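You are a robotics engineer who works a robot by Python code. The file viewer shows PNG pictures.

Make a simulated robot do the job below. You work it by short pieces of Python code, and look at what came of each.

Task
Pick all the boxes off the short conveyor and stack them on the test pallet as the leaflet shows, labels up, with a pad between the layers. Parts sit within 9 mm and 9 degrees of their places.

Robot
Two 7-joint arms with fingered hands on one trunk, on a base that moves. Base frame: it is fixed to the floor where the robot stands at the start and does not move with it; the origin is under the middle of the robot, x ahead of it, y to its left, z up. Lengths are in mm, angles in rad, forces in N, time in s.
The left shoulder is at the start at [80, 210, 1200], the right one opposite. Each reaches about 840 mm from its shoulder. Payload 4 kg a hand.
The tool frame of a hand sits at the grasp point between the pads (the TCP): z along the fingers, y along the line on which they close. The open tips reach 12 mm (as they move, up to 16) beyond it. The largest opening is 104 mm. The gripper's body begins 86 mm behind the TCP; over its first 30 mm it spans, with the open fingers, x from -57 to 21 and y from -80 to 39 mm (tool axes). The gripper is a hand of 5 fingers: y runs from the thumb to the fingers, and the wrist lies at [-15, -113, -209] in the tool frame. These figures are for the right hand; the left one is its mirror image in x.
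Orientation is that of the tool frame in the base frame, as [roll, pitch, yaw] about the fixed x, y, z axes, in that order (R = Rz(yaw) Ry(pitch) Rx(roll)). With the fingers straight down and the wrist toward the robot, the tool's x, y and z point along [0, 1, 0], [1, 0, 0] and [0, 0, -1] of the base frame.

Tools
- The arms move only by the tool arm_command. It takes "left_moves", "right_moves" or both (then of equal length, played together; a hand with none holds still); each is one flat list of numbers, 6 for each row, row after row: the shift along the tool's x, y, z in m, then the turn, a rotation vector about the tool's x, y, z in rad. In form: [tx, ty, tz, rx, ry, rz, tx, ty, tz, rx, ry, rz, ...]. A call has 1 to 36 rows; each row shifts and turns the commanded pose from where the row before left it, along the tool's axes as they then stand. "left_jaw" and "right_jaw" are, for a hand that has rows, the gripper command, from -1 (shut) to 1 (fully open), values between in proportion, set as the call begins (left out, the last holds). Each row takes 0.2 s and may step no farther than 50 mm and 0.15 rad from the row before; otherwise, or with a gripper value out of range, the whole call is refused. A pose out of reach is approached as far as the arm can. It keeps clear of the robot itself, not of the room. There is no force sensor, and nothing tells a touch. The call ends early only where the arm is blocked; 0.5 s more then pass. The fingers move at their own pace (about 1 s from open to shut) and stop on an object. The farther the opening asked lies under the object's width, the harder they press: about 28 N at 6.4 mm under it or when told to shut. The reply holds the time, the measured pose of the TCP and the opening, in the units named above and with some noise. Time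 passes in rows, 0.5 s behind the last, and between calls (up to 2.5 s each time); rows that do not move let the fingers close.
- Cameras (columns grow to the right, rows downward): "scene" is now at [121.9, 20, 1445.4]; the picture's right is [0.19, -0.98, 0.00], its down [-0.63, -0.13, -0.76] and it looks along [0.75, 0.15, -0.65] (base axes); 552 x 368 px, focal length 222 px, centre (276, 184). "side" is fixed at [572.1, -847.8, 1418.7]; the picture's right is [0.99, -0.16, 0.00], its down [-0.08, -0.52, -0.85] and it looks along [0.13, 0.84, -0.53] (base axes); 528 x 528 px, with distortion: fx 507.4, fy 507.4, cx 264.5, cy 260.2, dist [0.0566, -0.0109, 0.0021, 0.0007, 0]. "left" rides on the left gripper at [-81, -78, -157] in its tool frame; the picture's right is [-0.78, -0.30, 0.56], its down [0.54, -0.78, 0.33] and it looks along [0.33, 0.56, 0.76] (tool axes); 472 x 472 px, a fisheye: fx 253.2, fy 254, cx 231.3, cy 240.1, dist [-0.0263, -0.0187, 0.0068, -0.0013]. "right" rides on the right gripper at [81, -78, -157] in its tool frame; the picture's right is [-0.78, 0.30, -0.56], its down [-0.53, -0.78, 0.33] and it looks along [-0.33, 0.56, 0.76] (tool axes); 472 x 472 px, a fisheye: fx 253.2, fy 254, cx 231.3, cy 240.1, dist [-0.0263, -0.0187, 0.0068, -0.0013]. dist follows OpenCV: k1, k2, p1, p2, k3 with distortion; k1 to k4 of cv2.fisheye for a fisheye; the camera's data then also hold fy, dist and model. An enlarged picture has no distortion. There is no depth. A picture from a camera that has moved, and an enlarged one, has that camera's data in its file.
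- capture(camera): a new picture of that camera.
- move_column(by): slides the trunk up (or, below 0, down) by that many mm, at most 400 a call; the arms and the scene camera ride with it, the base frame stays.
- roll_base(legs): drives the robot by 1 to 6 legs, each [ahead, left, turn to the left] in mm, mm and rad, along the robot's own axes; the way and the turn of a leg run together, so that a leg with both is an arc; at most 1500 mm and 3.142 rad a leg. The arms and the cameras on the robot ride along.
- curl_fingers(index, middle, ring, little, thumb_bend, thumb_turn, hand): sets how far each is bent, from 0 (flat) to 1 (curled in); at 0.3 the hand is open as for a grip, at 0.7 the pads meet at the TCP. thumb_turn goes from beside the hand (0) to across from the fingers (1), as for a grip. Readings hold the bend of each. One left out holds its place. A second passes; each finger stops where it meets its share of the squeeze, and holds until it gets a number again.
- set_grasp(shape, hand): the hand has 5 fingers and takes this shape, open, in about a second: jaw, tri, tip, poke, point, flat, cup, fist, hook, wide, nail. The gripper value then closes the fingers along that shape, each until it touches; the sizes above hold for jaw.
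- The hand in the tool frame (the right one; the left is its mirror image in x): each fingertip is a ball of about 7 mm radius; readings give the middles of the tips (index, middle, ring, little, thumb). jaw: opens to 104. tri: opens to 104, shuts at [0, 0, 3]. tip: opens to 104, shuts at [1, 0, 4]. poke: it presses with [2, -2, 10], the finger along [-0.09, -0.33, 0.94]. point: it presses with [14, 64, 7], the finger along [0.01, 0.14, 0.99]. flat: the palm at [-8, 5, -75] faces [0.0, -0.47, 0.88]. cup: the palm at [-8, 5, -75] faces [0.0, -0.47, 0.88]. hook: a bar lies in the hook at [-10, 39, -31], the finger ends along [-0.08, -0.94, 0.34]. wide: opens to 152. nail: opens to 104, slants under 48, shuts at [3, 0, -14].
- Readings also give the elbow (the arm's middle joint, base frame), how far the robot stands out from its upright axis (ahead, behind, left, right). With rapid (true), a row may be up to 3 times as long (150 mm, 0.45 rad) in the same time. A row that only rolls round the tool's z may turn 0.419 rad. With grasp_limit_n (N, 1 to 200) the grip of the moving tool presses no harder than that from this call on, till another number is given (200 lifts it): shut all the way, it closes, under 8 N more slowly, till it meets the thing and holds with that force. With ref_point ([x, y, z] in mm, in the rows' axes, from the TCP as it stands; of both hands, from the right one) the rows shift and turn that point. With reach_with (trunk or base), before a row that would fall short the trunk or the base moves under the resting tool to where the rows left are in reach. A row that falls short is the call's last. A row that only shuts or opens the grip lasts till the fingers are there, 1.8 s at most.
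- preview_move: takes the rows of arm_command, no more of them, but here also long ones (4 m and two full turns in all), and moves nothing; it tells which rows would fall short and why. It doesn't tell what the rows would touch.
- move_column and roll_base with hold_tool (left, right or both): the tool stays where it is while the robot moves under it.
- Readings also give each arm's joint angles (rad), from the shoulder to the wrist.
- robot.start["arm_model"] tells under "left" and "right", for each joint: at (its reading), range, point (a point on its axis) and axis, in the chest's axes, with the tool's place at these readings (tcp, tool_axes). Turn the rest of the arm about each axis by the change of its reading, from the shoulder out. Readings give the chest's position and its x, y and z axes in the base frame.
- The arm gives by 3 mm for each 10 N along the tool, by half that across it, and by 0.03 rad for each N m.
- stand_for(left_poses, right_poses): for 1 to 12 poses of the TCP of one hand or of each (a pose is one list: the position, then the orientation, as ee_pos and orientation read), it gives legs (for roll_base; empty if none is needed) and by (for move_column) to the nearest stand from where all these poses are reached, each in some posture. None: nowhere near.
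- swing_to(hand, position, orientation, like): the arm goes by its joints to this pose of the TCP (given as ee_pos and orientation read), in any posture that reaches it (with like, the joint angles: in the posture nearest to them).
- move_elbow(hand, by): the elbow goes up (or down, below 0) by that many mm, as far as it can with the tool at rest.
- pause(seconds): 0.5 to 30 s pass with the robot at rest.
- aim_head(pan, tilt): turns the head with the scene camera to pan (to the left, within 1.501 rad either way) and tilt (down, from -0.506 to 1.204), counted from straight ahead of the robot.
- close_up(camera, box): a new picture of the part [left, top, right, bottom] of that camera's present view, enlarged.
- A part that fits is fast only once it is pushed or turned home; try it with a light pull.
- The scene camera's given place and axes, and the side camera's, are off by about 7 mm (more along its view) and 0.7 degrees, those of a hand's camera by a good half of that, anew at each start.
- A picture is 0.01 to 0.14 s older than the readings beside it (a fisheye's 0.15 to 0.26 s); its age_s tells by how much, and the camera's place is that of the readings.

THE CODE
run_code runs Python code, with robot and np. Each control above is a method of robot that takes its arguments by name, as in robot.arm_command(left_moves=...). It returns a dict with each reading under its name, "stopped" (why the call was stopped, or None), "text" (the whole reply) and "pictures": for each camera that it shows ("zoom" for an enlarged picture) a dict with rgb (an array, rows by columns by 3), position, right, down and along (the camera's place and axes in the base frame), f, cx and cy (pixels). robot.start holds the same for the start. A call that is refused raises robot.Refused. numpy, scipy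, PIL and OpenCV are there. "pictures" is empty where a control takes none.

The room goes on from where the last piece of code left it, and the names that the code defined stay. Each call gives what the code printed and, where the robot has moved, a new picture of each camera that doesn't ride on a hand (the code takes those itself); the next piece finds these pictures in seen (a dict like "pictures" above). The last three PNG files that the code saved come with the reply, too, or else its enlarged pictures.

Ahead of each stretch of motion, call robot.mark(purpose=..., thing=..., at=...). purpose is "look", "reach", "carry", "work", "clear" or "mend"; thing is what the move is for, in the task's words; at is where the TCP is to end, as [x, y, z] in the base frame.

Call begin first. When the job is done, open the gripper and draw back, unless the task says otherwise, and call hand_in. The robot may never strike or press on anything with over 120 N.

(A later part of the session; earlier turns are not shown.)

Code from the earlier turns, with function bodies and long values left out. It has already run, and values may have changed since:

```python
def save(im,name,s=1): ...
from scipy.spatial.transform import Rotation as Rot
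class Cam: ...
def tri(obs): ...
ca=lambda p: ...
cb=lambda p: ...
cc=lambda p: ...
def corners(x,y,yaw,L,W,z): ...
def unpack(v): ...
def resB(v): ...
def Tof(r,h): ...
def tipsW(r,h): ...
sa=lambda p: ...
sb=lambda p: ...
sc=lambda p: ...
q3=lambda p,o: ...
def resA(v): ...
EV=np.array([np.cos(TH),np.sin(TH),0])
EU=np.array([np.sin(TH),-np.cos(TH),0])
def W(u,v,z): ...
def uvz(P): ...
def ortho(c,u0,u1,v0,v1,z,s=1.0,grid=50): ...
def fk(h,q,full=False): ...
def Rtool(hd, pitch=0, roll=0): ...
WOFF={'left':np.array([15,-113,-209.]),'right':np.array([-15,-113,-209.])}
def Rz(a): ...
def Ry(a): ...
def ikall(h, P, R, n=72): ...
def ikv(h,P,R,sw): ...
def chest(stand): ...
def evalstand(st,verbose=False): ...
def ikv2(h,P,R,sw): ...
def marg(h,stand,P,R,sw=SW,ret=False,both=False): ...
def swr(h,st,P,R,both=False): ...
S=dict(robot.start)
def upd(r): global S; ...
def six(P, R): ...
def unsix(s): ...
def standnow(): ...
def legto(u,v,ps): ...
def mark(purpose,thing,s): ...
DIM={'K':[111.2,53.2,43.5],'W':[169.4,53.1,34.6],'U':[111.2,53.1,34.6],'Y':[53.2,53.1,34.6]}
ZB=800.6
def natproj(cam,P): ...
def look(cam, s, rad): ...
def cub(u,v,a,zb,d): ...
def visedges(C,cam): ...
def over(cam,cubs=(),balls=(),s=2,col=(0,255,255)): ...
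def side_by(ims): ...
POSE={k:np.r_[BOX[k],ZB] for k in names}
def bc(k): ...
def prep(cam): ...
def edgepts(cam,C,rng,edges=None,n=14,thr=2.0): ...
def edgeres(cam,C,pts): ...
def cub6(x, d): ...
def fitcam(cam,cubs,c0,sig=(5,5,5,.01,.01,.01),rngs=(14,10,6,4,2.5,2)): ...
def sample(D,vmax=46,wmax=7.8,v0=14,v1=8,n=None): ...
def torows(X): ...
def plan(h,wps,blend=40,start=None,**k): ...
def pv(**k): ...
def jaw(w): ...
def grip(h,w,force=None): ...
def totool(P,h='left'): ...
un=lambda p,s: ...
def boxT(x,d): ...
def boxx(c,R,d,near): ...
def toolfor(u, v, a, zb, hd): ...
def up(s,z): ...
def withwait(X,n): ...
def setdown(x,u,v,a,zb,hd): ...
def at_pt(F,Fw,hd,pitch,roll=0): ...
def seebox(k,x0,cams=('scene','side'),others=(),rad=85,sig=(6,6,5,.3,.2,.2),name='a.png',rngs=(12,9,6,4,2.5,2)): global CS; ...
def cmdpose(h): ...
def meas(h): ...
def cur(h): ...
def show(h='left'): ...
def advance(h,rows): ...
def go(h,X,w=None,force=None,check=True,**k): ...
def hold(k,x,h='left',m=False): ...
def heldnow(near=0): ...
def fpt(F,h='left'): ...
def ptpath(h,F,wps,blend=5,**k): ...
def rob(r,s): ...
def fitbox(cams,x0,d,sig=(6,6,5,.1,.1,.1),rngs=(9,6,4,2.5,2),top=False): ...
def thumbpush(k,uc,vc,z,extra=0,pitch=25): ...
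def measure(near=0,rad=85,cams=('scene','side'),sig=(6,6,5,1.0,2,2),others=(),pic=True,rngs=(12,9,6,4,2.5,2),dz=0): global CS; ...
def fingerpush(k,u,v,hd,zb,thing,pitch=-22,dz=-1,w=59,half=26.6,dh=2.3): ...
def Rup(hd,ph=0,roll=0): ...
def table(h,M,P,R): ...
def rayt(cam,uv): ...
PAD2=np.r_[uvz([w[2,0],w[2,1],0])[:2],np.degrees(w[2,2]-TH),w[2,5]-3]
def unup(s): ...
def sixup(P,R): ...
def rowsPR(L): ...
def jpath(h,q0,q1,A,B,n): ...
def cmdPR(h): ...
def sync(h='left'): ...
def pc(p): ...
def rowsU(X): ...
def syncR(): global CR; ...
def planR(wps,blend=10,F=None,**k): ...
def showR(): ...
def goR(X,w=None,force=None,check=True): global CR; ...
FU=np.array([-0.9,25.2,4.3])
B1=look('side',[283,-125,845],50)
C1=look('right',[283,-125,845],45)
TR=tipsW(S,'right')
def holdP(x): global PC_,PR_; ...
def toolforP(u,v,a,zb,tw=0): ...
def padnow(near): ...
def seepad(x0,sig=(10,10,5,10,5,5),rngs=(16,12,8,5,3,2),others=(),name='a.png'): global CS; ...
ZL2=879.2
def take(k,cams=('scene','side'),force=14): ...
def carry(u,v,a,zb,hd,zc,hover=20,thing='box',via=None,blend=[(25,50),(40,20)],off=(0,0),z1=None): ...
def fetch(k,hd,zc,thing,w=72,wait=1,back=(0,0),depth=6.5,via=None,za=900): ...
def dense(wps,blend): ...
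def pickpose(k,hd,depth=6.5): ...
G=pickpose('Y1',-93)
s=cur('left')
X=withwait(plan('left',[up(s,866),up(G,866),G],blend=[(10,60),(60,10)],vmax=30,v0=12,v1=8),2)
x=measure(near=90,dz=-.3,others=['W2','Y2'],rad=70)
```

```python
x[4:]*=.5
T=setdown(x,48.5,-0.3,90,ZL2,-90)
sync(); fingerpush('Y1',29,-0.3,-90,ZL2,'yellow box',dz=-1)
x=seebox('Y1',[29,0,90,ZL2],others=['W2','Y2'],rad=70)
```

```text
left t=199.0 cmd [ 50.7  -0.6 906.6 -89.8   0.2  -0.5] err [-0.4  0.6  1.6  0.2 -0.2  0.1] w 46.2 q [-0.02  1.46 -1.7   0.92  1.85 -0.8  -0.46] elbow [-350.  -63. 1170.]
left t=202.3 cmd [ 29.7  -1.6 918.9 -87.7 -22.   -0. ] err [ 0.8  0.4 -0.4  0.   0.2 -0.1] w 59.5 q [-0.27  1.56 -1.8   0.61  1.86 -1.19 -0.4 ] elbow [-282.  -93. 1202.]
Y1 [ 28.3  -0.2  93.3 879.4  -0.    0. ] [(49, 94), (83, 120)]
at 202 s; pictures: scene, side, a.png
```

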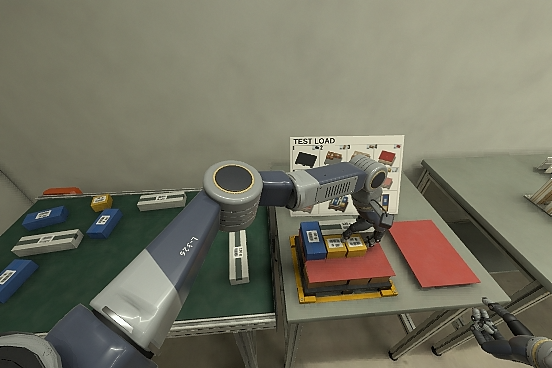

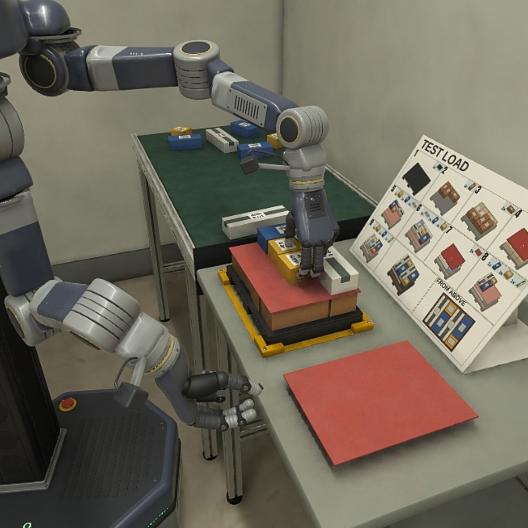

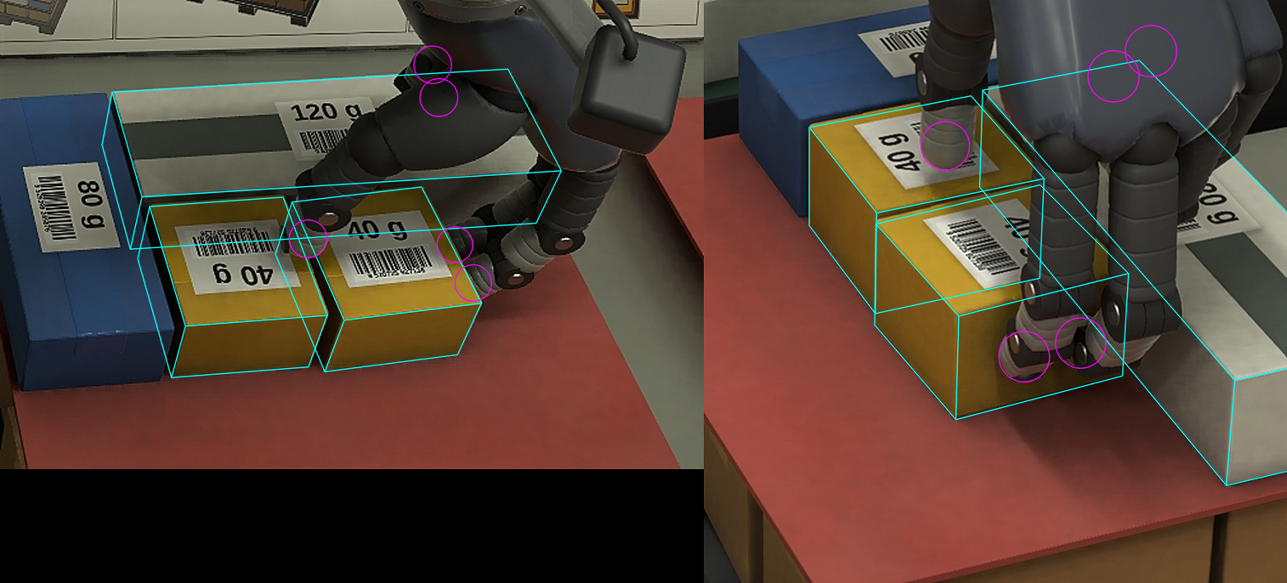

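```python
def spheres(w):
    yt=w/2+6.7
    return np.array([[-8.7,yt,4,7.8],[-8.7,yt+6,-10,8],[-8.7,yt+8,-35,9],[8.8,yt,4,7.8],[9.5,yt+12,-5,8.2],[10,yt+18,-33,9],[0,-yt-1.5,3,8.2],[0,-yt-8,-17,9.5],[25,12,-25,9],[37,12,-32,9]])
def clear(G,w,keys):
    p,R=unsix(G); sp=spheres(w); P=p+sp[:,:3]@R.T; out={}
    for k in keys:
        c,Rb=boxT(POSE[k],DIM[k[0]]); q=np.abs((P-c)@Rb)-np.array(DIM[k[0]])/2; q[:,2]=np.maximum((P-c)[:,2]-DIM[k[0]][2]/2,0)
        d=(np.linalg.norm(np.maximum(q,0),axis=1)-sp[:,3]).min()
        if d<15: out[k]=round(float(d),1)
    return out
LEFT=['W1','W3','W4','U2','U3','U4','Y3','Y4']
CS=[look(c,[-1020,40,830],120) for c in ('scene','side')]
for k in ('U4','Y4'): print(k,POSE[k],fitbox(CS[1:],POSE[k],DIM[k[0]],rngs=(5,3,2)))
def pickpose(k,hd,depth=6.5,shift=None):
    u,v,a,z=POSE[k]; m=90 if k[0]=='Y' else 180; h=a+90+m*np.round((hd-a-90)/m); sx=SHIFT.get(k,0)
    d=1.2; sh,ch=np.sin(np.radians(h)),np.cos(np.radians(h))
    return np.array([u-d*sh-sx*ch,v+d*ch-sx*sh,z+DIM[k[0]][2]-depth,h,0,0])
SHIFT={}
for sx in (0,6,10,14):
    SHIFT['U4']=sx; G=pickpose('U4',82); print(sx,G.round(1),[clear(G,w,LEFT) for w in (62,66)])
for k,hd in (('W1',-85),('W3',5),('W4',7),('U2',86),('U2',-94),('U3',19),('Y3',18),('Y4',39)): print(k,hd,clear(pickpose(k,hd),68,[j for j in LEFT if j!='U4']))
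```

```text
U4 [-978.187   14.611   -8.276  800.6  ] (array([-979.463,   14.434,   -8.269,  800.602,    0.018,   -0.003]), [(85, 116)])
Y4 [-1075.372    24.076   128.684   800.6  ] (array([-1076.109,    23.774,   129.176,   800.601,    -0.007,    -0.004]), [(50, 57)])
0 [-979.4   14.8  828.7   81.7    0.     0. ] [{'U4': 3.3, 'Y4': 2.8}, {'U4': 5.3, 'Y4': 1.2}]
6 [-980.2    8.8  828.7   81.7    0.     0. ] [{'U4': 3.3, 'Y4': 6.8}, {'U4': 5.3, 'Y4': 5.3}]
10 [-980.8    4.9  828.7   81.7    0.     0. ] [{'U4': 3.3, 'Y4': 7.6}, {'U4': 5.3, 'Y4': 5.7}]
14 [-981.4    0.9  828.7   81.7    0.     0. ] [{'U4': 3.3, 'Y4': 7.6}, {'U4': 5.3, 'Y4': 5.7}]
W1 -85 {'W1': 6.3}
W3 5 {'W3': 6.2}
W4 7 {'W4': 6.3}
U2 86 {'U2': 6.3}
U2 -94 {'U2': 6.2}
U3 19 {'U3': 6.3}
Y3 18 {'Y3': 6.3}
Y4 39 {'Y4': 6.2}
at 202 s; pictures: 570_zoom.png, 572_zoom.png
```

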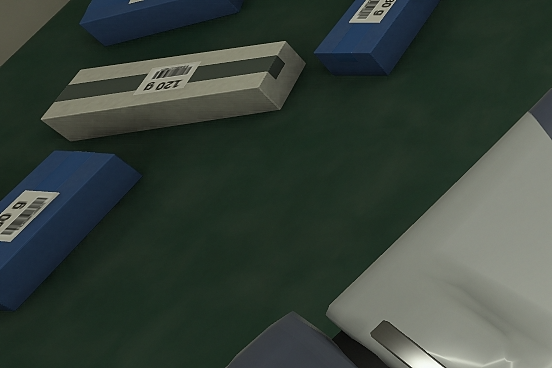

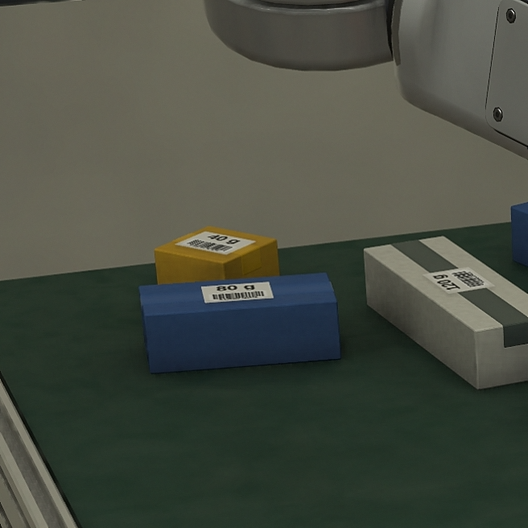

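```python
SHIFT['U4']=7
fetch('U4',82,968,'blue box',w=65,wait=0,back=(4,0),za=905)
take('U4',cams=('side','scene'))
carry(106.5,-29,0,ZL2,-90,968,thing='blue box',hover=20,z1=925,off=(3,-6))
x=measure(near=0,dz=-.5,others=['W2','Y1'])
```

```text
28 rows
left t=209.1 cmd [-980.4    7.9  828.7   81.7   -0.     0. ] err [-0.1  0.1 -1.5  0.2 -0.1  0.2] w 64.5 q [ 1.42  1.35 -1.91  0.42  1.22 -0.81  1.02] elbow [-699. -249. 1143.]
left t=210.2 cmd [-980.4    7.9  828.7   81.7   -0.     0. ] err [-0.1  0.2 -1.5  0.2 -0.1  0.2] w 51.4 q [ 1.42  1.35 -1.91  0.42  1.22 -0.81  1.02] elbow [-696. -253. 1143.]
[[-9.2, 30.1, 4.9], [9.2, 32.3, 4.3], [25.1, -6.7, -55.9], [35.9, -8.2, -61.6], [0.7, -36.5, 3.4]] [0.52, 0.5, 0.95, 0.96, 0.49, 1.0]
pred [-978.2   14.6   -8.3  800.6    0.     0. ] fit [-977.3   14.1   -8.7  800.7    0.2   -0.1] [(100, 116), (86, 112)]
in hand [-6.4 -2.2  9.3]
30 rows
left t=217.3 cmd [111.7 -28.6 925.8 -89.4  -0.1   0.2] err [-0.4  2.7  1.4  0.2 -0.1  0.1] w 46.5 q [-0.22  1.45 -1.57  0.76  1.71 -0.87 -0.38] elbow [-296.  -86. 1166.]
pred [ 109.5  -35.  -180.   898.7   -0.    -0. ] fit [ 111.4  -33.  -179.4  900.    -1.1   -0.2] [(118, 144), (144, 182)]
at 217 s; pictures: scene, side, a.png
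```

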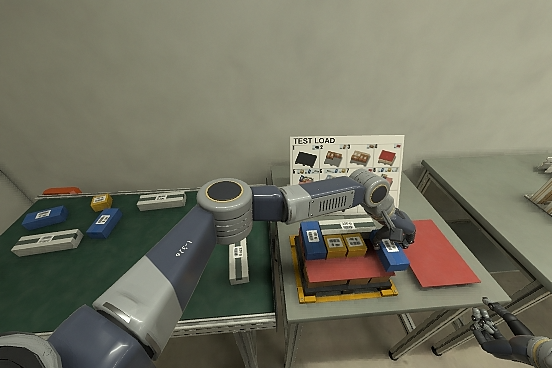

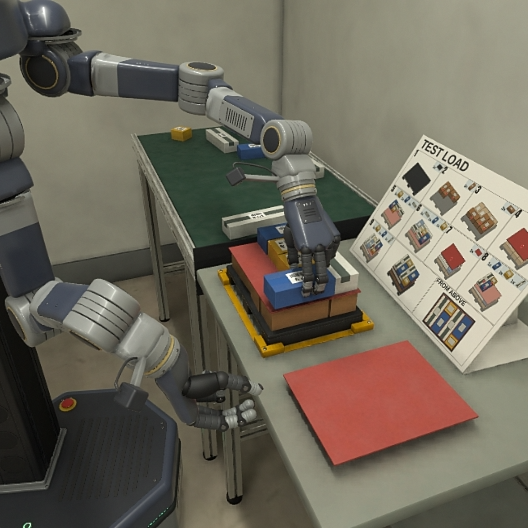

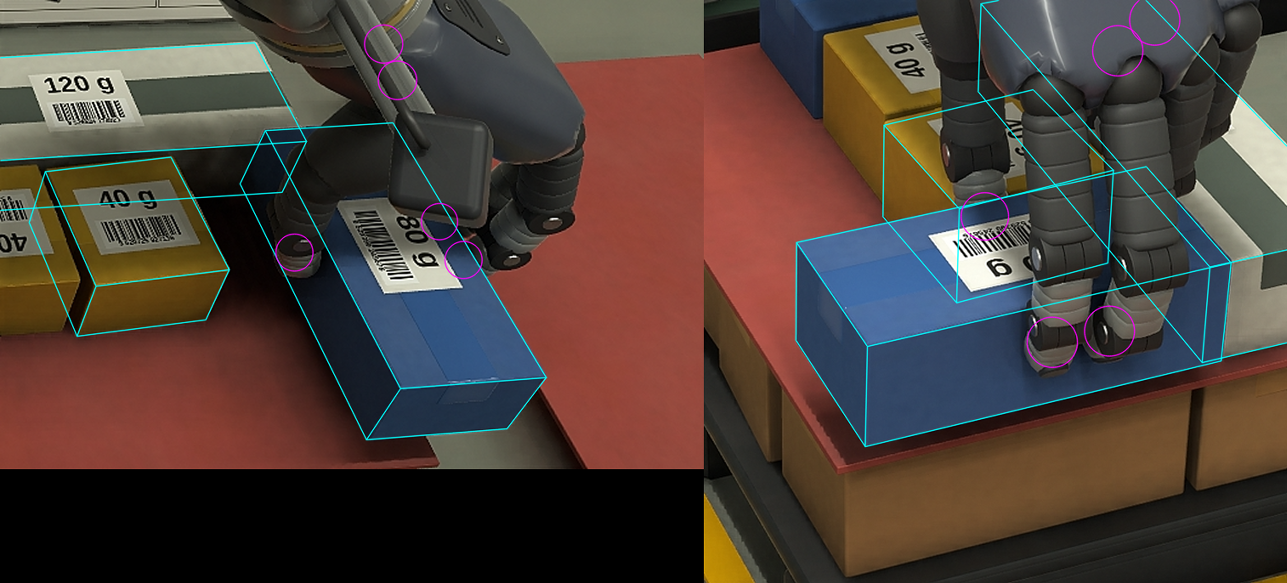

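```python
x[4:]*=.5
T=setdown(x,106.5,-29.3,0,ZL2,-90)
sync(); fingerpush('U4',87.3,-29.3,-90,ZL2,'blue box',dz=1,pitch=-20,dh=1.2)
x=seebox('U4',[87,-29,0,ZL2],others=['W2','Y1'])
```

```text
left t=218.3 cmd [106.8 -24.9 904.8 -90.    0.5   0.3] err [ 0.9 -0.   2.1  0.1 -0.1 -0.1] w 46.5 q [-0.21  1.4  -1.56  0.76  1.7  -0.84 -0.42] elbow [-299.  -87. 1149.]
resync [-0.19  1.08  0.31  0.03  0.03  0.03]
left t=221.3 cmd [ 87.3 -30.  918.4 -88.8 -20.    0. ] err [ 0.3  0.   0.7 -0.2  0.1 -0.2] w 59.3 q [-0.48  1.5  -1.58  0.37  1.68 -1.23 -0.45] elbow [-228. -125. 1177.]
U4 [ 88.2 -29.9   0.5 879.7   0.1  -0. ] [(85, 142), (108, 181)]
at 221 s; pictures: scene, side, a.png
```

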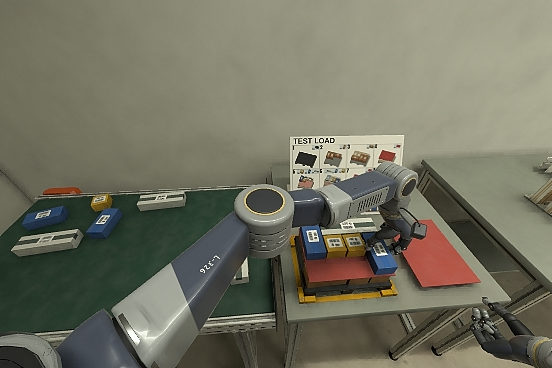

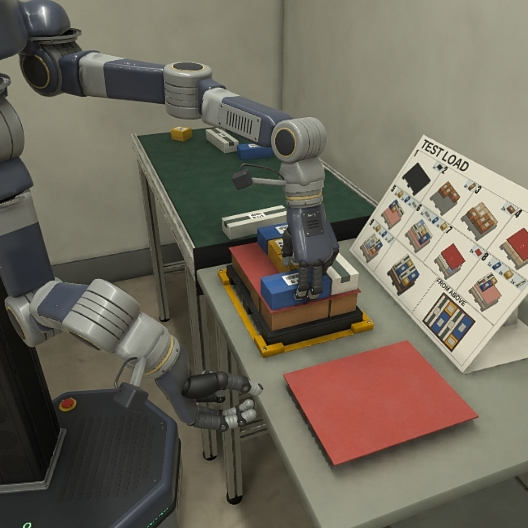

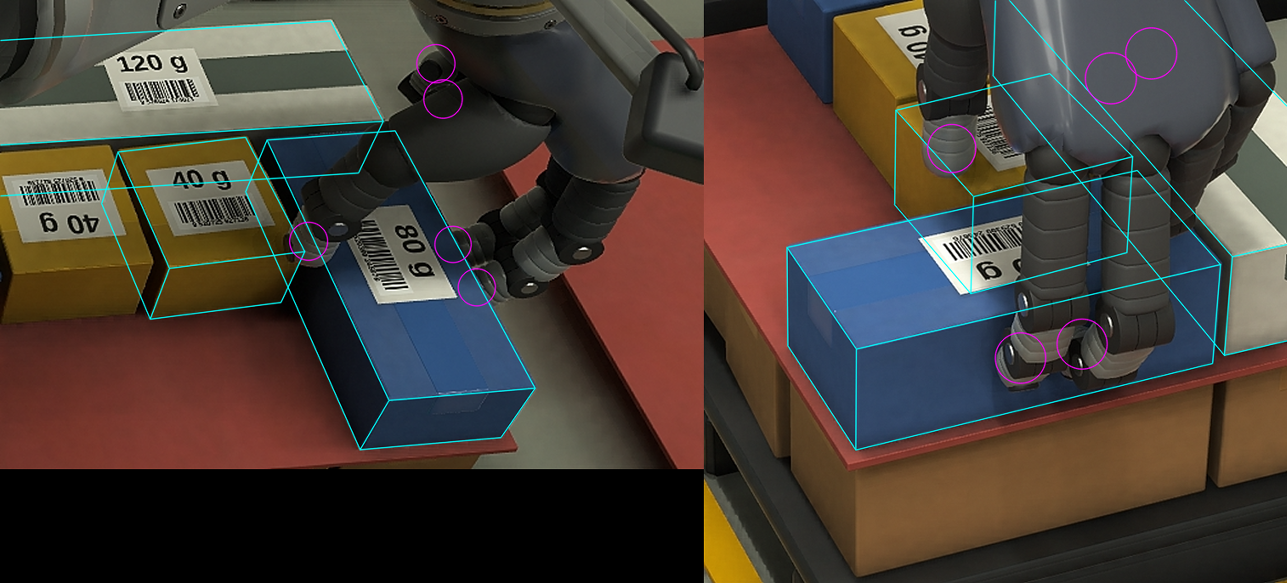

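```python
sync(); G=pickpose('W1',-85); s=cur('left')
ch=[s,up(s,965),up(G,925),G,up(G,945),[-200,-20,968,-130,0,0],[-35,-82,968,-180,0,0],[-29,-77,907,-180,0,0],[-29,-77,919,-180,-20,0],[-29,-58,919,-180,-20,0],[-29,-62,970,-180,-20,0]]
ok=pv(left_moves=torows(np.array(ch,float))); print(ok)
if ok:
    fetch('W1',-85,968,'white box',w=70,wait=0,back=(4,0),za=930)
    take('W1')
    carry(-29,-76.5,90,ZL2,-180,966,thing='white box',hover=20,z1=955,off=(-7,-2))
    x=measure(near=90,dz=-.7,others=['U4','Y1','Y2','U1'],rad=110)
```

```text
True
15 rows
left t=225.4 cmd [-312.9   43.9  828.7  -85.3   -0.     0. ] err [-0.7  0.6  0.5 -0.  -0.  -0.2] w 68.5 q [ 1.05  1.17 -1.68  1.39  1.73 -1.   -1.02] elbow [-631. -171. 1084.]
left t=226.7 cmd [-312.9   43.9  828.7  -85.3   -0.     0. ] err [-1.1  0.5  0.5 -0.  -0.1 -0.2] w 48.5 q [ 1.05  1.17 -1.68  1.39  1.73 -1.   -1.02] elbow [-631. -171. 1084.]
[[-7.7, 31.5, 4.5], [7.8, 31.1, 3.8], [25.1, -7.0, -58.5], [35.8, -8.5, -63.9], [-0.4, -33.0, 3.1]] [0.52, 0.52, 0.97, 0.98, 0.51, 1.0]
pred [-314.1   43.8    4.7  800.6    0.     0. ] fit [-315.    43.7    4.6  800.5    0.1   -0.1] [(99, 128), (103, 160)]
in hand [-0.7 -1.  11.3]
19 rows
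left t=231.6 cmd [ -35.3  -79.5  927.8 -179.9   -0.1   -0.2] err [-0.6 -0.6  0.9  0.3 -0.2 -0.1] w 47.2 q [-0.21  1.43 -1.47  0.62  1.98 -1.79 -1.98] elbow [-299.  -87. 1156.]
pred [-36.  -78.5 270.  898.5   0.   -0. ] fit [-36.  -79.  270.1 899.6   0.1   0.5] [(115, 137), (115, 147)]
at 232 s; pictures: scene, side, a.png
```

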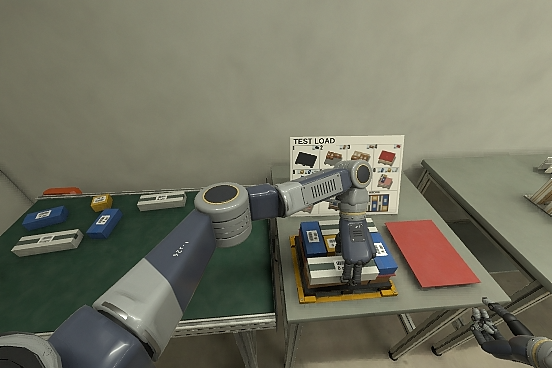

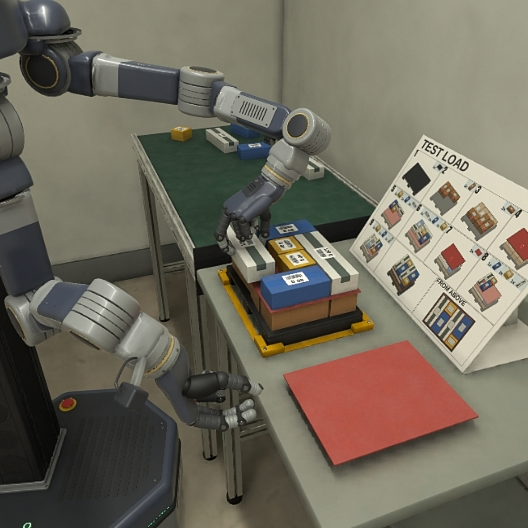

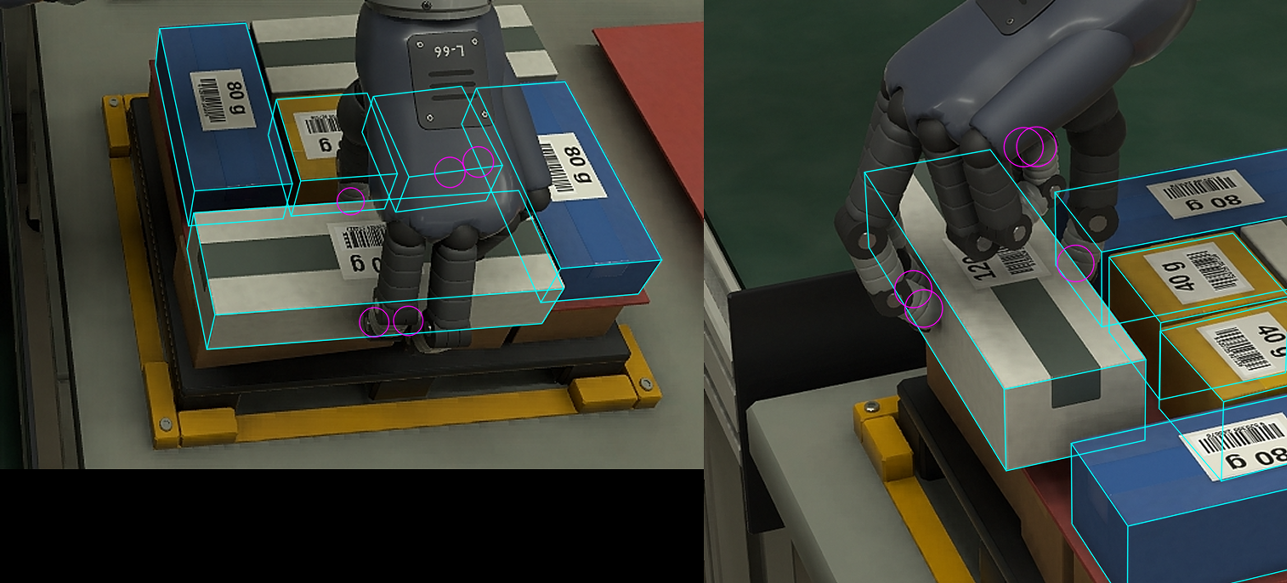

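```python
x[4:]*=.5
T=setdown(x,-29,-76.5,90,ZL2,-180)
sync(); fingerpush('W1',-29,-58.3,-180,ZL2,'white box',dz=-1,pitch=-21,dh=0.8)
x=seebox('W1',[-29,-58,90,ZL2],others=['U4','Y1','Y2','U1'],rad=110)
```

```text
left t=232.7 cmd [ -28.3  -77.   907.1 -180.    -0.1    0.1] err [-0.6 -0.9  0.6 -0.2 -0.1 -0. ] w 47.2 q [-0.26  1.4  -1.5   0.53  1.99 -1.77 -2.05] elbow [-287.  -91. 1149.]
left t=235.7 cmd [ -29.4  -58.6  918.7 -179.2  -21.     0. ] err [ 1.5  1.   0.2 -0.2  0.2 -0.1] w 58.9 q [-0.16  1.49 -1.6   0.9   1.8  -1.56 -1.8 ] elbow [-312.  -79. 1179.]
W1 [-29.3 -58.2  90.6 879.3  -0.    0.1] [(86, 132), (76, 145)]
at 236 s; pictures: scene, side, a.png
```

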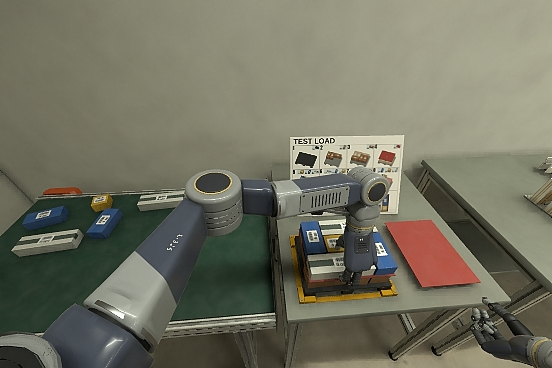

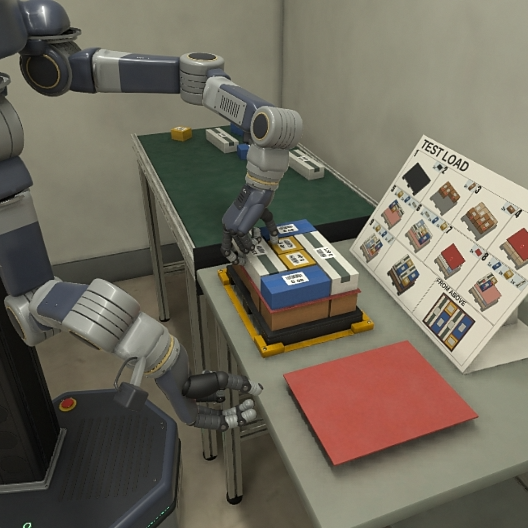

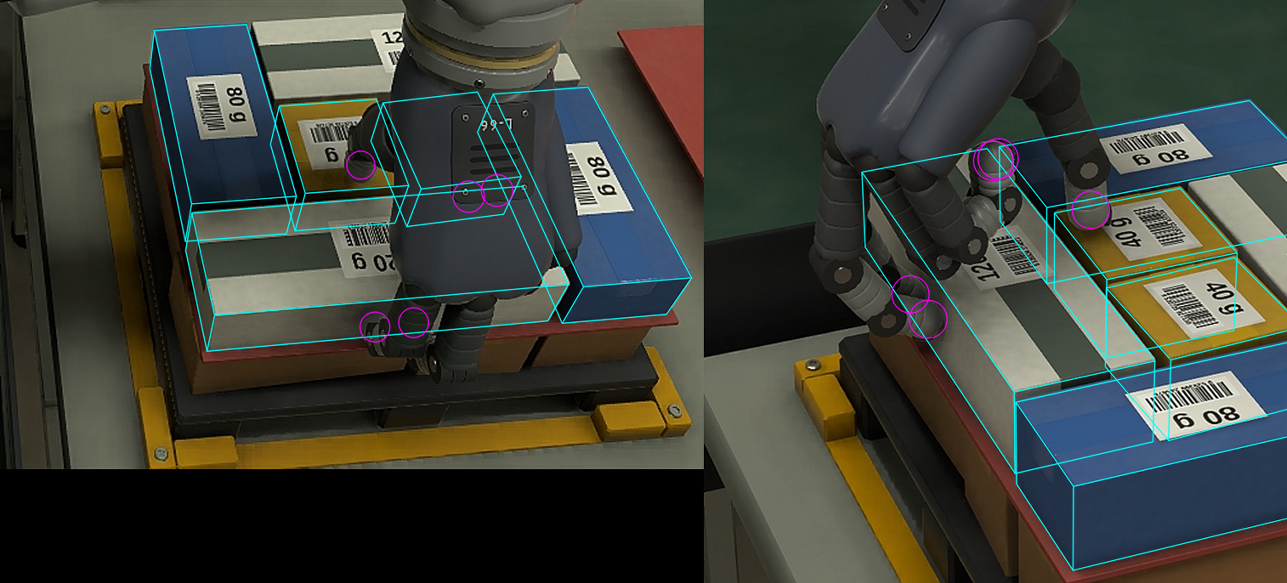

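```python
ZT=917+34.6-6.5
def posesA(pk,pl):
    out=[]
    for k,hd in pk: G=pickpose(k,hd); out+=[G,up(G,900)]
    for u,v,hd,push in pl:
        out+=[[u+(20 if push else 0),v,ZT,hd,0,0],[u+(23 if push else 5),v,ZT+60,hd,0,0]]
        if push: out+=[[u,v,ZT+12,hd,-20,0]]
    return [unsix(np.array(o,float)) for o in out]
def search(PS,us,vs,pss,zs=(1150,1200,1250)):
    res=[]
    for u in us:
        for v in vs:
            if np.hypot(u+304,v+137)<345: continue
            for ps in pss:
                for z in zs:
                    m=1; dm=0; c,Rc=chest((u,v,ps,z)); Sh=c+Rc@[78,208,0]
                    dm=max(np.linalg.norm(P+R@WOFF['left']-Sh) for P,R in PS)
                    if dm>594: continue
                    for P,R in PS:
                        m=min(m,marg('left',(u,v,ps,z),P,R))
                        if m<0.05: break
                    if m>=0.05: res.append((round(float(m),2),round(float(dm)),(u,v,ps,z)))
    res.sort(key=lambda r:-min(r[0],.3)+max(r[1]-575,0)/100); return res
S8=[(-87,0,-90,0),(-29,58,0,0),(-29,-29,-90,1)]; S9=[(29,0,-90,1),(87,-58,0,0),(87,29,-90,1)]
for nm,pk,pl in [('A1 W4 Y4 U3',[('W4',7),('Y4',39),('U3',19)],S8),('A1 W4 Y3 U3',[('W4',7),('Y3',18),('U3',19)],S8),('A2 W3 Y3 U2',[('W3',5),('Y3',18),('U2',86)],S9),('A2 W3 Y4 U2',[('W3',5),('Y4',39),('U2',86)],S9),('A2 W3 Y3 first two',[('W3',5),('Y3',18),('U2',86)],S9[:2])]:
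    r=search(posesA(pk,pl),range(-700,-300,20),range(-480,-340,15),range(-75,-14,10)); print(nm,len(r),r[:6])
```

```text
A1 W4 Y4 U3 16 [(0.24, 584, (-500, -435, -45, 1150)), (0.07, 576, (-540, -420, -55, 1200)), (0.09, 583, (-540, -435, -55, 1200)), (0.05, 581, (-540, -405, -55, 1250)), (0.07, 584, (-540, -435, -55, 1150)), (0.09, 588, (-540, -450, -55, 1150))]
A1 W4 Y3 U3 38 [(0.18, 573, (-540, -405, -55, 1200)), (0.18, 569, (-540, -390, -55, 1200)), (0.18, 576, (-540, -405, -55, 1150)), (0.17, 576, (-540, -420, -55, 1200)), (0.2, 580, (-540, -420, -55, 1150)), (0.15, 573, (-540, -390, -55, 1150))]
A2 W3 Y3 U2 0 []
A2 W3 Y4 U2 0 []
A2 W3 Y3 first two 6 [(0.18, 579, (-480, -435, -65, 1150)), (0.16, 581, (-480, -450, -65, 1150)), (0.15, 580, (-480, -435, -65, 1200)), (0.13, 591, (-480, -465, -65, 1150)), (0.12, 591, (-480, -450, -65, 1200)), (0.09, 592, (-460, -450, -65, 1150))]
at 236 s; pictures: none, as the robot has not moved
```

```python
for nm,pk,pl in [('A1',[('W4',7),('Y4',39),('U3',19)],S8),('A2',[('W3',5),('Y3',18),('U2',86)],S9[:2]),('A2all',[('W3',5),('Y3',18),('U2',86)],S9)]:
    r=search(posesA(pk,pl),range(-560,-420,10),range(-470,-390,10),range(-75,-34,5),zs=(1110,1140,1170)); print(nm,len(r),r[:8])
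r=search(posesA([],S9[2:]),range(-480,-340,20),range(-480,-420,10),[-65,-55],zs=(1140,)); print(r[:8])
```

```text
A1 95 [(0.25, 583, (-500, -430, -45, 1170)), (0.2, 580, (-490, -430, -45, 1110)), (0.24, 584, (-500, -430, -45, 1140)), (0.13, 575, (-520, -410, -50, 1170)), (0.22, 584, (-490, -430, -45, 1140)), (0.15, 578, (-520, -420, -50, 1170)), (0.11, 572, (-510, -420, -50, 1140)), (0.22, 586, (-490, -440, -45, 1110))]
A2 97 [(0.25, 581, (-460, -450, -60, 1140)), (0.23, 582, (-450, -450, -60, 1110)), (0.16, 576, (-470, -440, -65, 1110)), (0.17, 578, (-480, -440, -65, 1170)), (0.15, 576, (-470, -440, -65, 1140)), (0.18, 581, (-480, -440, -65, 1140)), (0.22, 586, (-460, -450, -60, 1110)), (0.22, 586, (-460, -450, -60, 1170))]
A2all 1 [(0.07, 592, (-450, -450, -65, 1110))]
[(0.39, 572, (-420, -470, -65, 1140)), (0.51, 561, (-400, -480, -65, 1140)), (0.55, 555, (-400, -470, -65, 1140)), (0.55, 544, (-380, -480, -65, 1140)), (0.56, 528, (-360, -480, -65, 1140)), (0.49, 563, (-360, -480, -55, 1140)), (0.33, 577, (-420, -480, -65, 1140)), (0.31, 579, (-380, -480, -55, 1140))]
at 236 s; pictures: none, as the robot has not moved
```

```python
A1s=(-500,-430,-45,1155); A2s=(-465,-447,-60,1155); A3s=(-390,-478,-62,1155)
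def carried(s,st_to,st_from):
    # pose that the hand must have at st_from so that it is s at st_to
    c1_,R1=chest(st_to); c0_,R0=chest(st_from); P,R=unsix(s); o=six(c0_+R0@R1.T@(P-c1_),R0@R1.T@R); o[3]+=360*np.round((s[3]-o[3])/360); return o
GW=up(pickpose('W4',7),905); LW=carried(GW,A1s,standnow()); print(LW)
H0=-9
def rolled(hd,ph,r):
    fw=np.cos(np.radians(hd))*EV-np.sin(np.radians(hd))*EU
    return sixup(np.zeros(3),Rot.from_rotvec(fw*np.radians(r)).as_matrix()@Rup(hd,ph))[3:]
ang=rolled(H0,48,11); print(ang)
TI=np.array([[7.5,24.9,4.4],[-9.1,25.5,4.1],[0.2,-25.8,3.3]])
def at_up(Fw,ang): return np.r_[uvz(W(*Fw)-Rup(*ang)@FU),ang]
PRE2=at_up([281,-124,822],ang); INS=at_up([283,-92.8,811.2],ang); print(PRE2,INS); p,R=unup(INS); print(uvz(p+TI@R.T))
sync(); syncR(); s=cur('left'); s1=up(s,972); s1[1]-=4
XL=plan('left',[s1,[-350,-40,972,-110,0,0],LW],blend=[(15,50),100],v1=12,v0=14); n=len(XL)-1; print(n)
XR=planR([PRE2+[-2,-15,25,0,0,0],PRE2],blend=20,vmax=30,wmax=6,v0=8,v1=5); k=n+1-len(XR); print(len(XR))
XR=np.vstack([np.repeat(XR[:1],k,0),XR])
ch=[INS,at_up([283,-92,828],[H0,14,0]),[283,-92,868,H0,2,0],[283,-92,960,H0+2,2,0],[161,-38,985,67,3,0],[131,-15,945,80,3,0],[131,-15,913,82,2,5],[158,0,898,70,3,0],[130,0,936,72,3,0]]
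print(pv(right_moves=rowsU(np.vstack([XR[k:],np.array(ch,float)]))))
assert pv(left_moves=torows(XL),right_moves=rowsU(XR))
mark('reach','pad',PRE2)
r=upd(robot.arm_command(left_moves=torows(XL),right_moves=rowsU(XR),left_jaw=jaw(70),right_jaw=jaw(36))); advance('left',torows(XL)); CR=XR[-1].copy(); show(); showR()
CS=[look(c,[0,0,900],150) for c in ('scene','side')]
for k in ('U1','Y2','W2','Y1','U4','W1'):
    x,n=fitbox(CS,POSE[k],DIM[k[0]],rngs=(5,3,2),top=True); POSE[k]=x[:4]; print(k,x[:3].round(1),n)
save(ortho(CS[0],-140,140,-110,110,ZL2+34.6,3,grid=29),'c.png')
TR=tipsW(S,'right'); B1=look('side',[283,-110,820],55); C1=look('right',[283,-100,815],60)
save(side_by([over(B1,[pc(PAD2)],TR,1.6),over(C1,[],[],1.6)]),'a.png')
```

```text
[-914.033 -201.527  949.3     35.447   -0.       0.   ]
[ 2.965 46.844 16.198]
[ 288.132 -109.082  841.517    2.965   46.844   16.198] [290.132 -77.882 830.717   2.965  46.844  16.198]
[[291.213 -93.807 809.721]
 [274.984 -91.892 812.713]
 [296.462 -57.237 845.218]]
32
12
True
PREVIEW [('left hand would fall short', 'row 21 (row 21: joint 1, 6 at its end (1 is at the shoulder); short by 22.0 mm and 0.087 rad; another posture of the arm reaches the last pose; with reach_with the robot looks for a place from which the rows are in reach)')]
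Traceback (most recent call last):
  File "code72", line 20, in <module>
    assert pv(left_moves=torows(XL),right_moves=rowsU(XR))
           ~~^^^^^^^^^^^^^^^^^^^^^^^^^^^^^^^^^^^^^^^^^^^^^
AssertionError
at 236 s; pictures: scene, side
```

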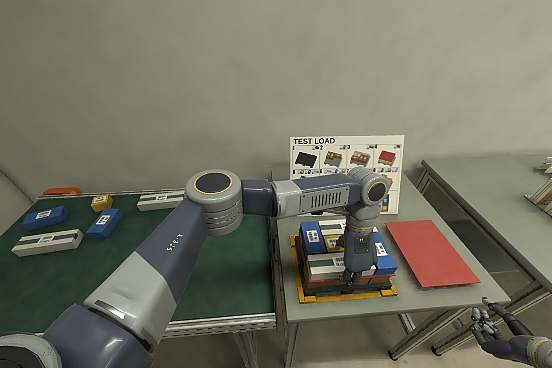

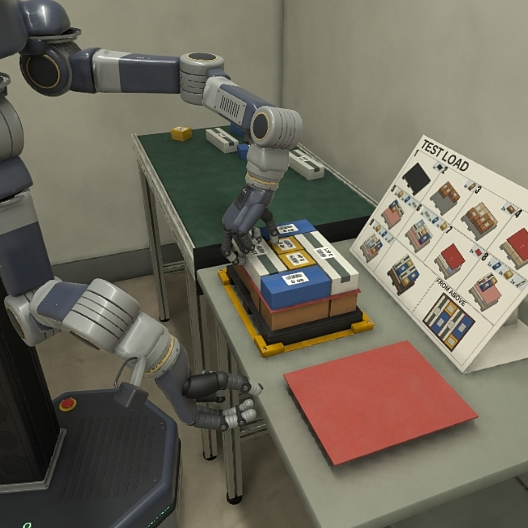

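```python
for via in ([[-400,110,972,-85,0,0],[-760,40,960,0,0,0]],[[-400,170,972,-70,0,0],[-760,70,960,10,0,0]]):
    XL=plan('left',[s1]+via+[LW],blend=[(15,50),150,150],v1=12,v0=14); n=len(XL)-1; print(n)
    if pv(left_moves=torows(XL)): break
XR=planR([PRE2+[-2,-15,25,0,0,0],PRE2],blend=20,vmax=30,wmax=6,v0=8,v1=5); k=n+1-len(XR)
XR=np.vstack([np.repeat(XR[:1],k,0),XR])
assert pv(left_moves=torows(XL),right_moves=rowsU(XR))
mark('reach','pad',PRE2)
r=upd(robot.arm_command(left_moves=torows(XL),right_moves=rowsU(XR),left_jaw=jaw(70),right_jaw=jaw(36))); advance('left',torows(XL)); CR=XR[-1].copy(); show(); showR()
CS=[look(c,[0,0,900],150) for c in ('scene','side')]
for k in ('U1','Y2','W2','Y1','U4','W1'):
    x,n=fitbox(CS,POSE[k],DIM[k[0]],rngs=(5,3,2),top=True); POSE[k]=x[:4]; print(k,x[:3].round(1),n)
save(ortho(CS[0],-140,140,-110,110,ZL2+34.6,3,grid=29),'c.png')
TR=tipsW(S,'right'); B1=look('side',[283,-110,820],55); C1=look('right',[283,-100,815],60)
save(side_by([over(B1,[pc(PAD2)],TR,1.6),over(C1,[],[],1.6)]),'a.png')
```

```text
33
left t=243.5 cmd [-914.  -201.5  949.3   35.4   -0.     0. ] err [-0.2  0.6 -0.3 -0.2 -0.   0.1] w 70.0 q [ 1.82  0.81 -0.13  1.35  0.55 -1.65 -0.62] elbow [-629. -352.  977.]
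right t=243.5 cmd [ 288.1 -109.1  841.5    3.    46.8   16.2] err [-0.2 -0.6 -0.1 -0.2 -0.2 -0.2] w 35.6 q [ 0.66  0.67 -0.2   1.25  0.35 -1.93  2.64] elbow [ 121. -373.  952.] tips [[290.5, -125.8, 820.0], [273.5, -123.3, 823.8], [293.7, -88.8, 856.4]]
U1 [-87.   28.7  -0.4] [(37, 47), (27, 62)]
Y2 [-30.    1.4  90.6] [(17, 33), (28, 40)]
W2 [27.1 58.4 89.9] [(60, 66), (60, 80)]
Y1 [27.2  0.6 92.6] [(16, 30), (21, 33)]
U4 [ 88.2 -29.    1.1] [(46, 54), (33, 54)]
W1 [-28.5 -57.9  90.7] [(51, 78), (32, 50)]
at 244 s; pictures: scene, side, c.png, a.png
```

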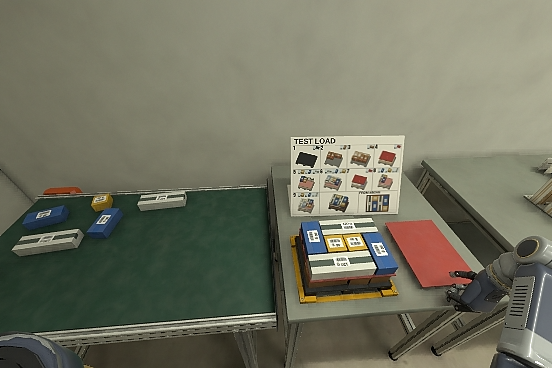

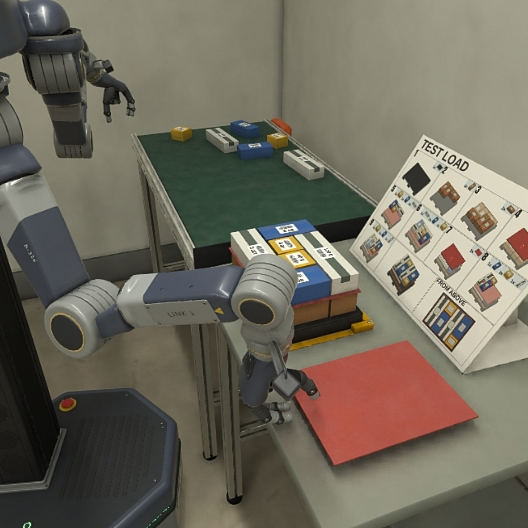

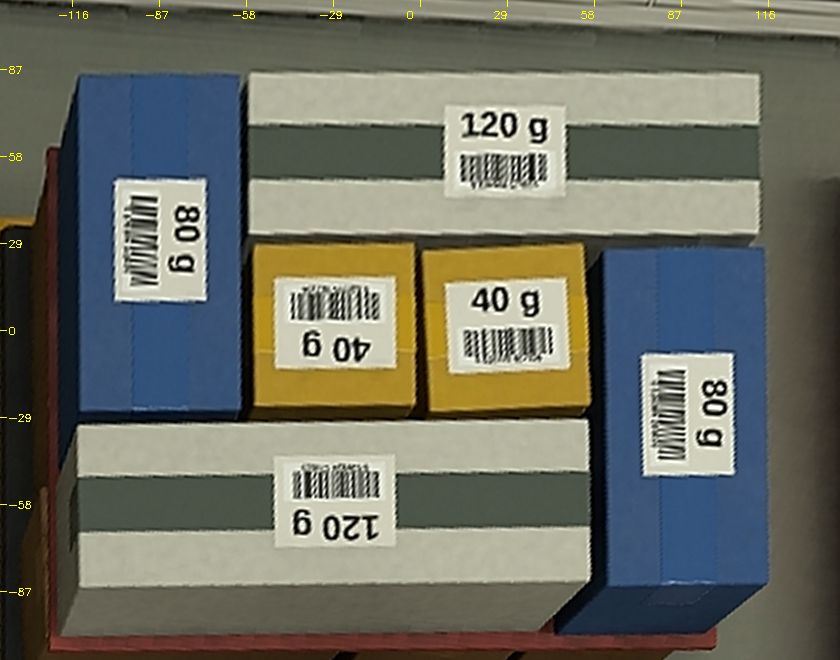

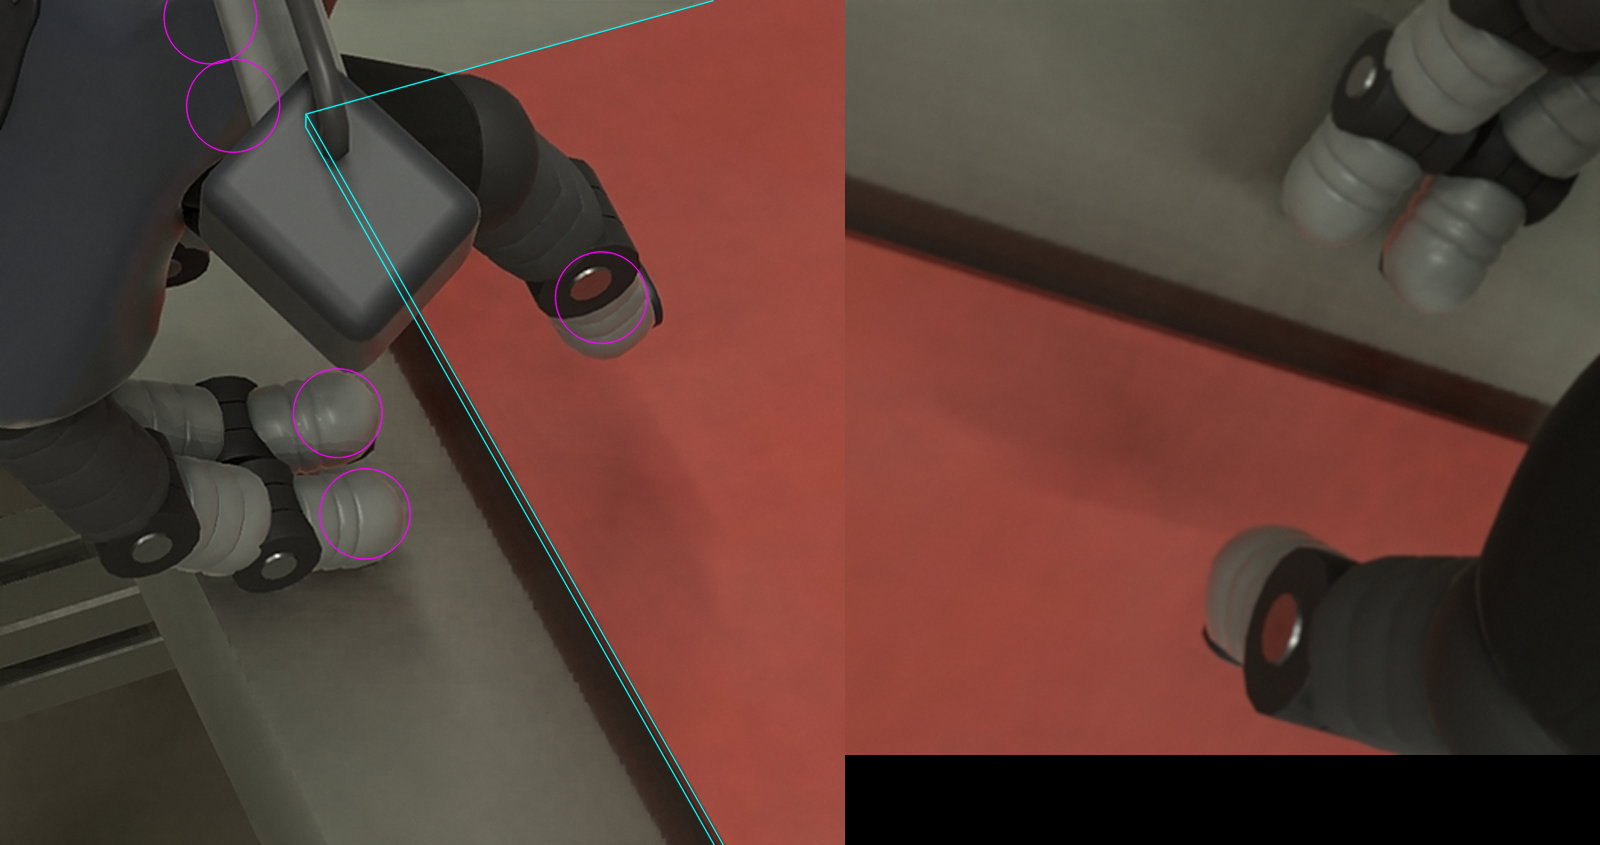

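```python
syncR()
X=planR([at_up([281.5,-118,811.4],ang),at_up([283,-92.5,811.4],ang)],blend=6,vmax=9,v0=5,v1=2.5); print(len(X))
goR(X)
TR=tipsW(S,'right'); B1=look('side',[283,-100,820],50); C1=look('right',[283,-100,815],50)
save(side_by([over(B1,[pc(PAD2)],TR,1.5),over(C1,[],[],1.5)]),'b.png')
x=seepad(np.r_[PAD2,0,0],sig=(10,10,5,2,2,2),rngs=(8,5,3,2))
```

```text
7
right t=245.0 cmd [290.1 -77.6 830.9   3.   46.8  16.2] err [ 0.  0. -1. -0. -0. -0.] w 35.6 q [ 0.6   0.74 -0.19  1.11  0.35 -1.85  2.66] elbow [ 129. -359.  964.] tips [[292.8, -93.8, 808.5], [275.8, -91.3, 812.4], [296.0, -56.7, 844.8]]
pred [300.5  15.    0.  821.1   0.    0. ] fit [300.2  15.2   0.  820.9   0.1  -0.1] [(102, 108), (143, 145)]
at 245 s; pictures: scene, side, b.png, a.png
```

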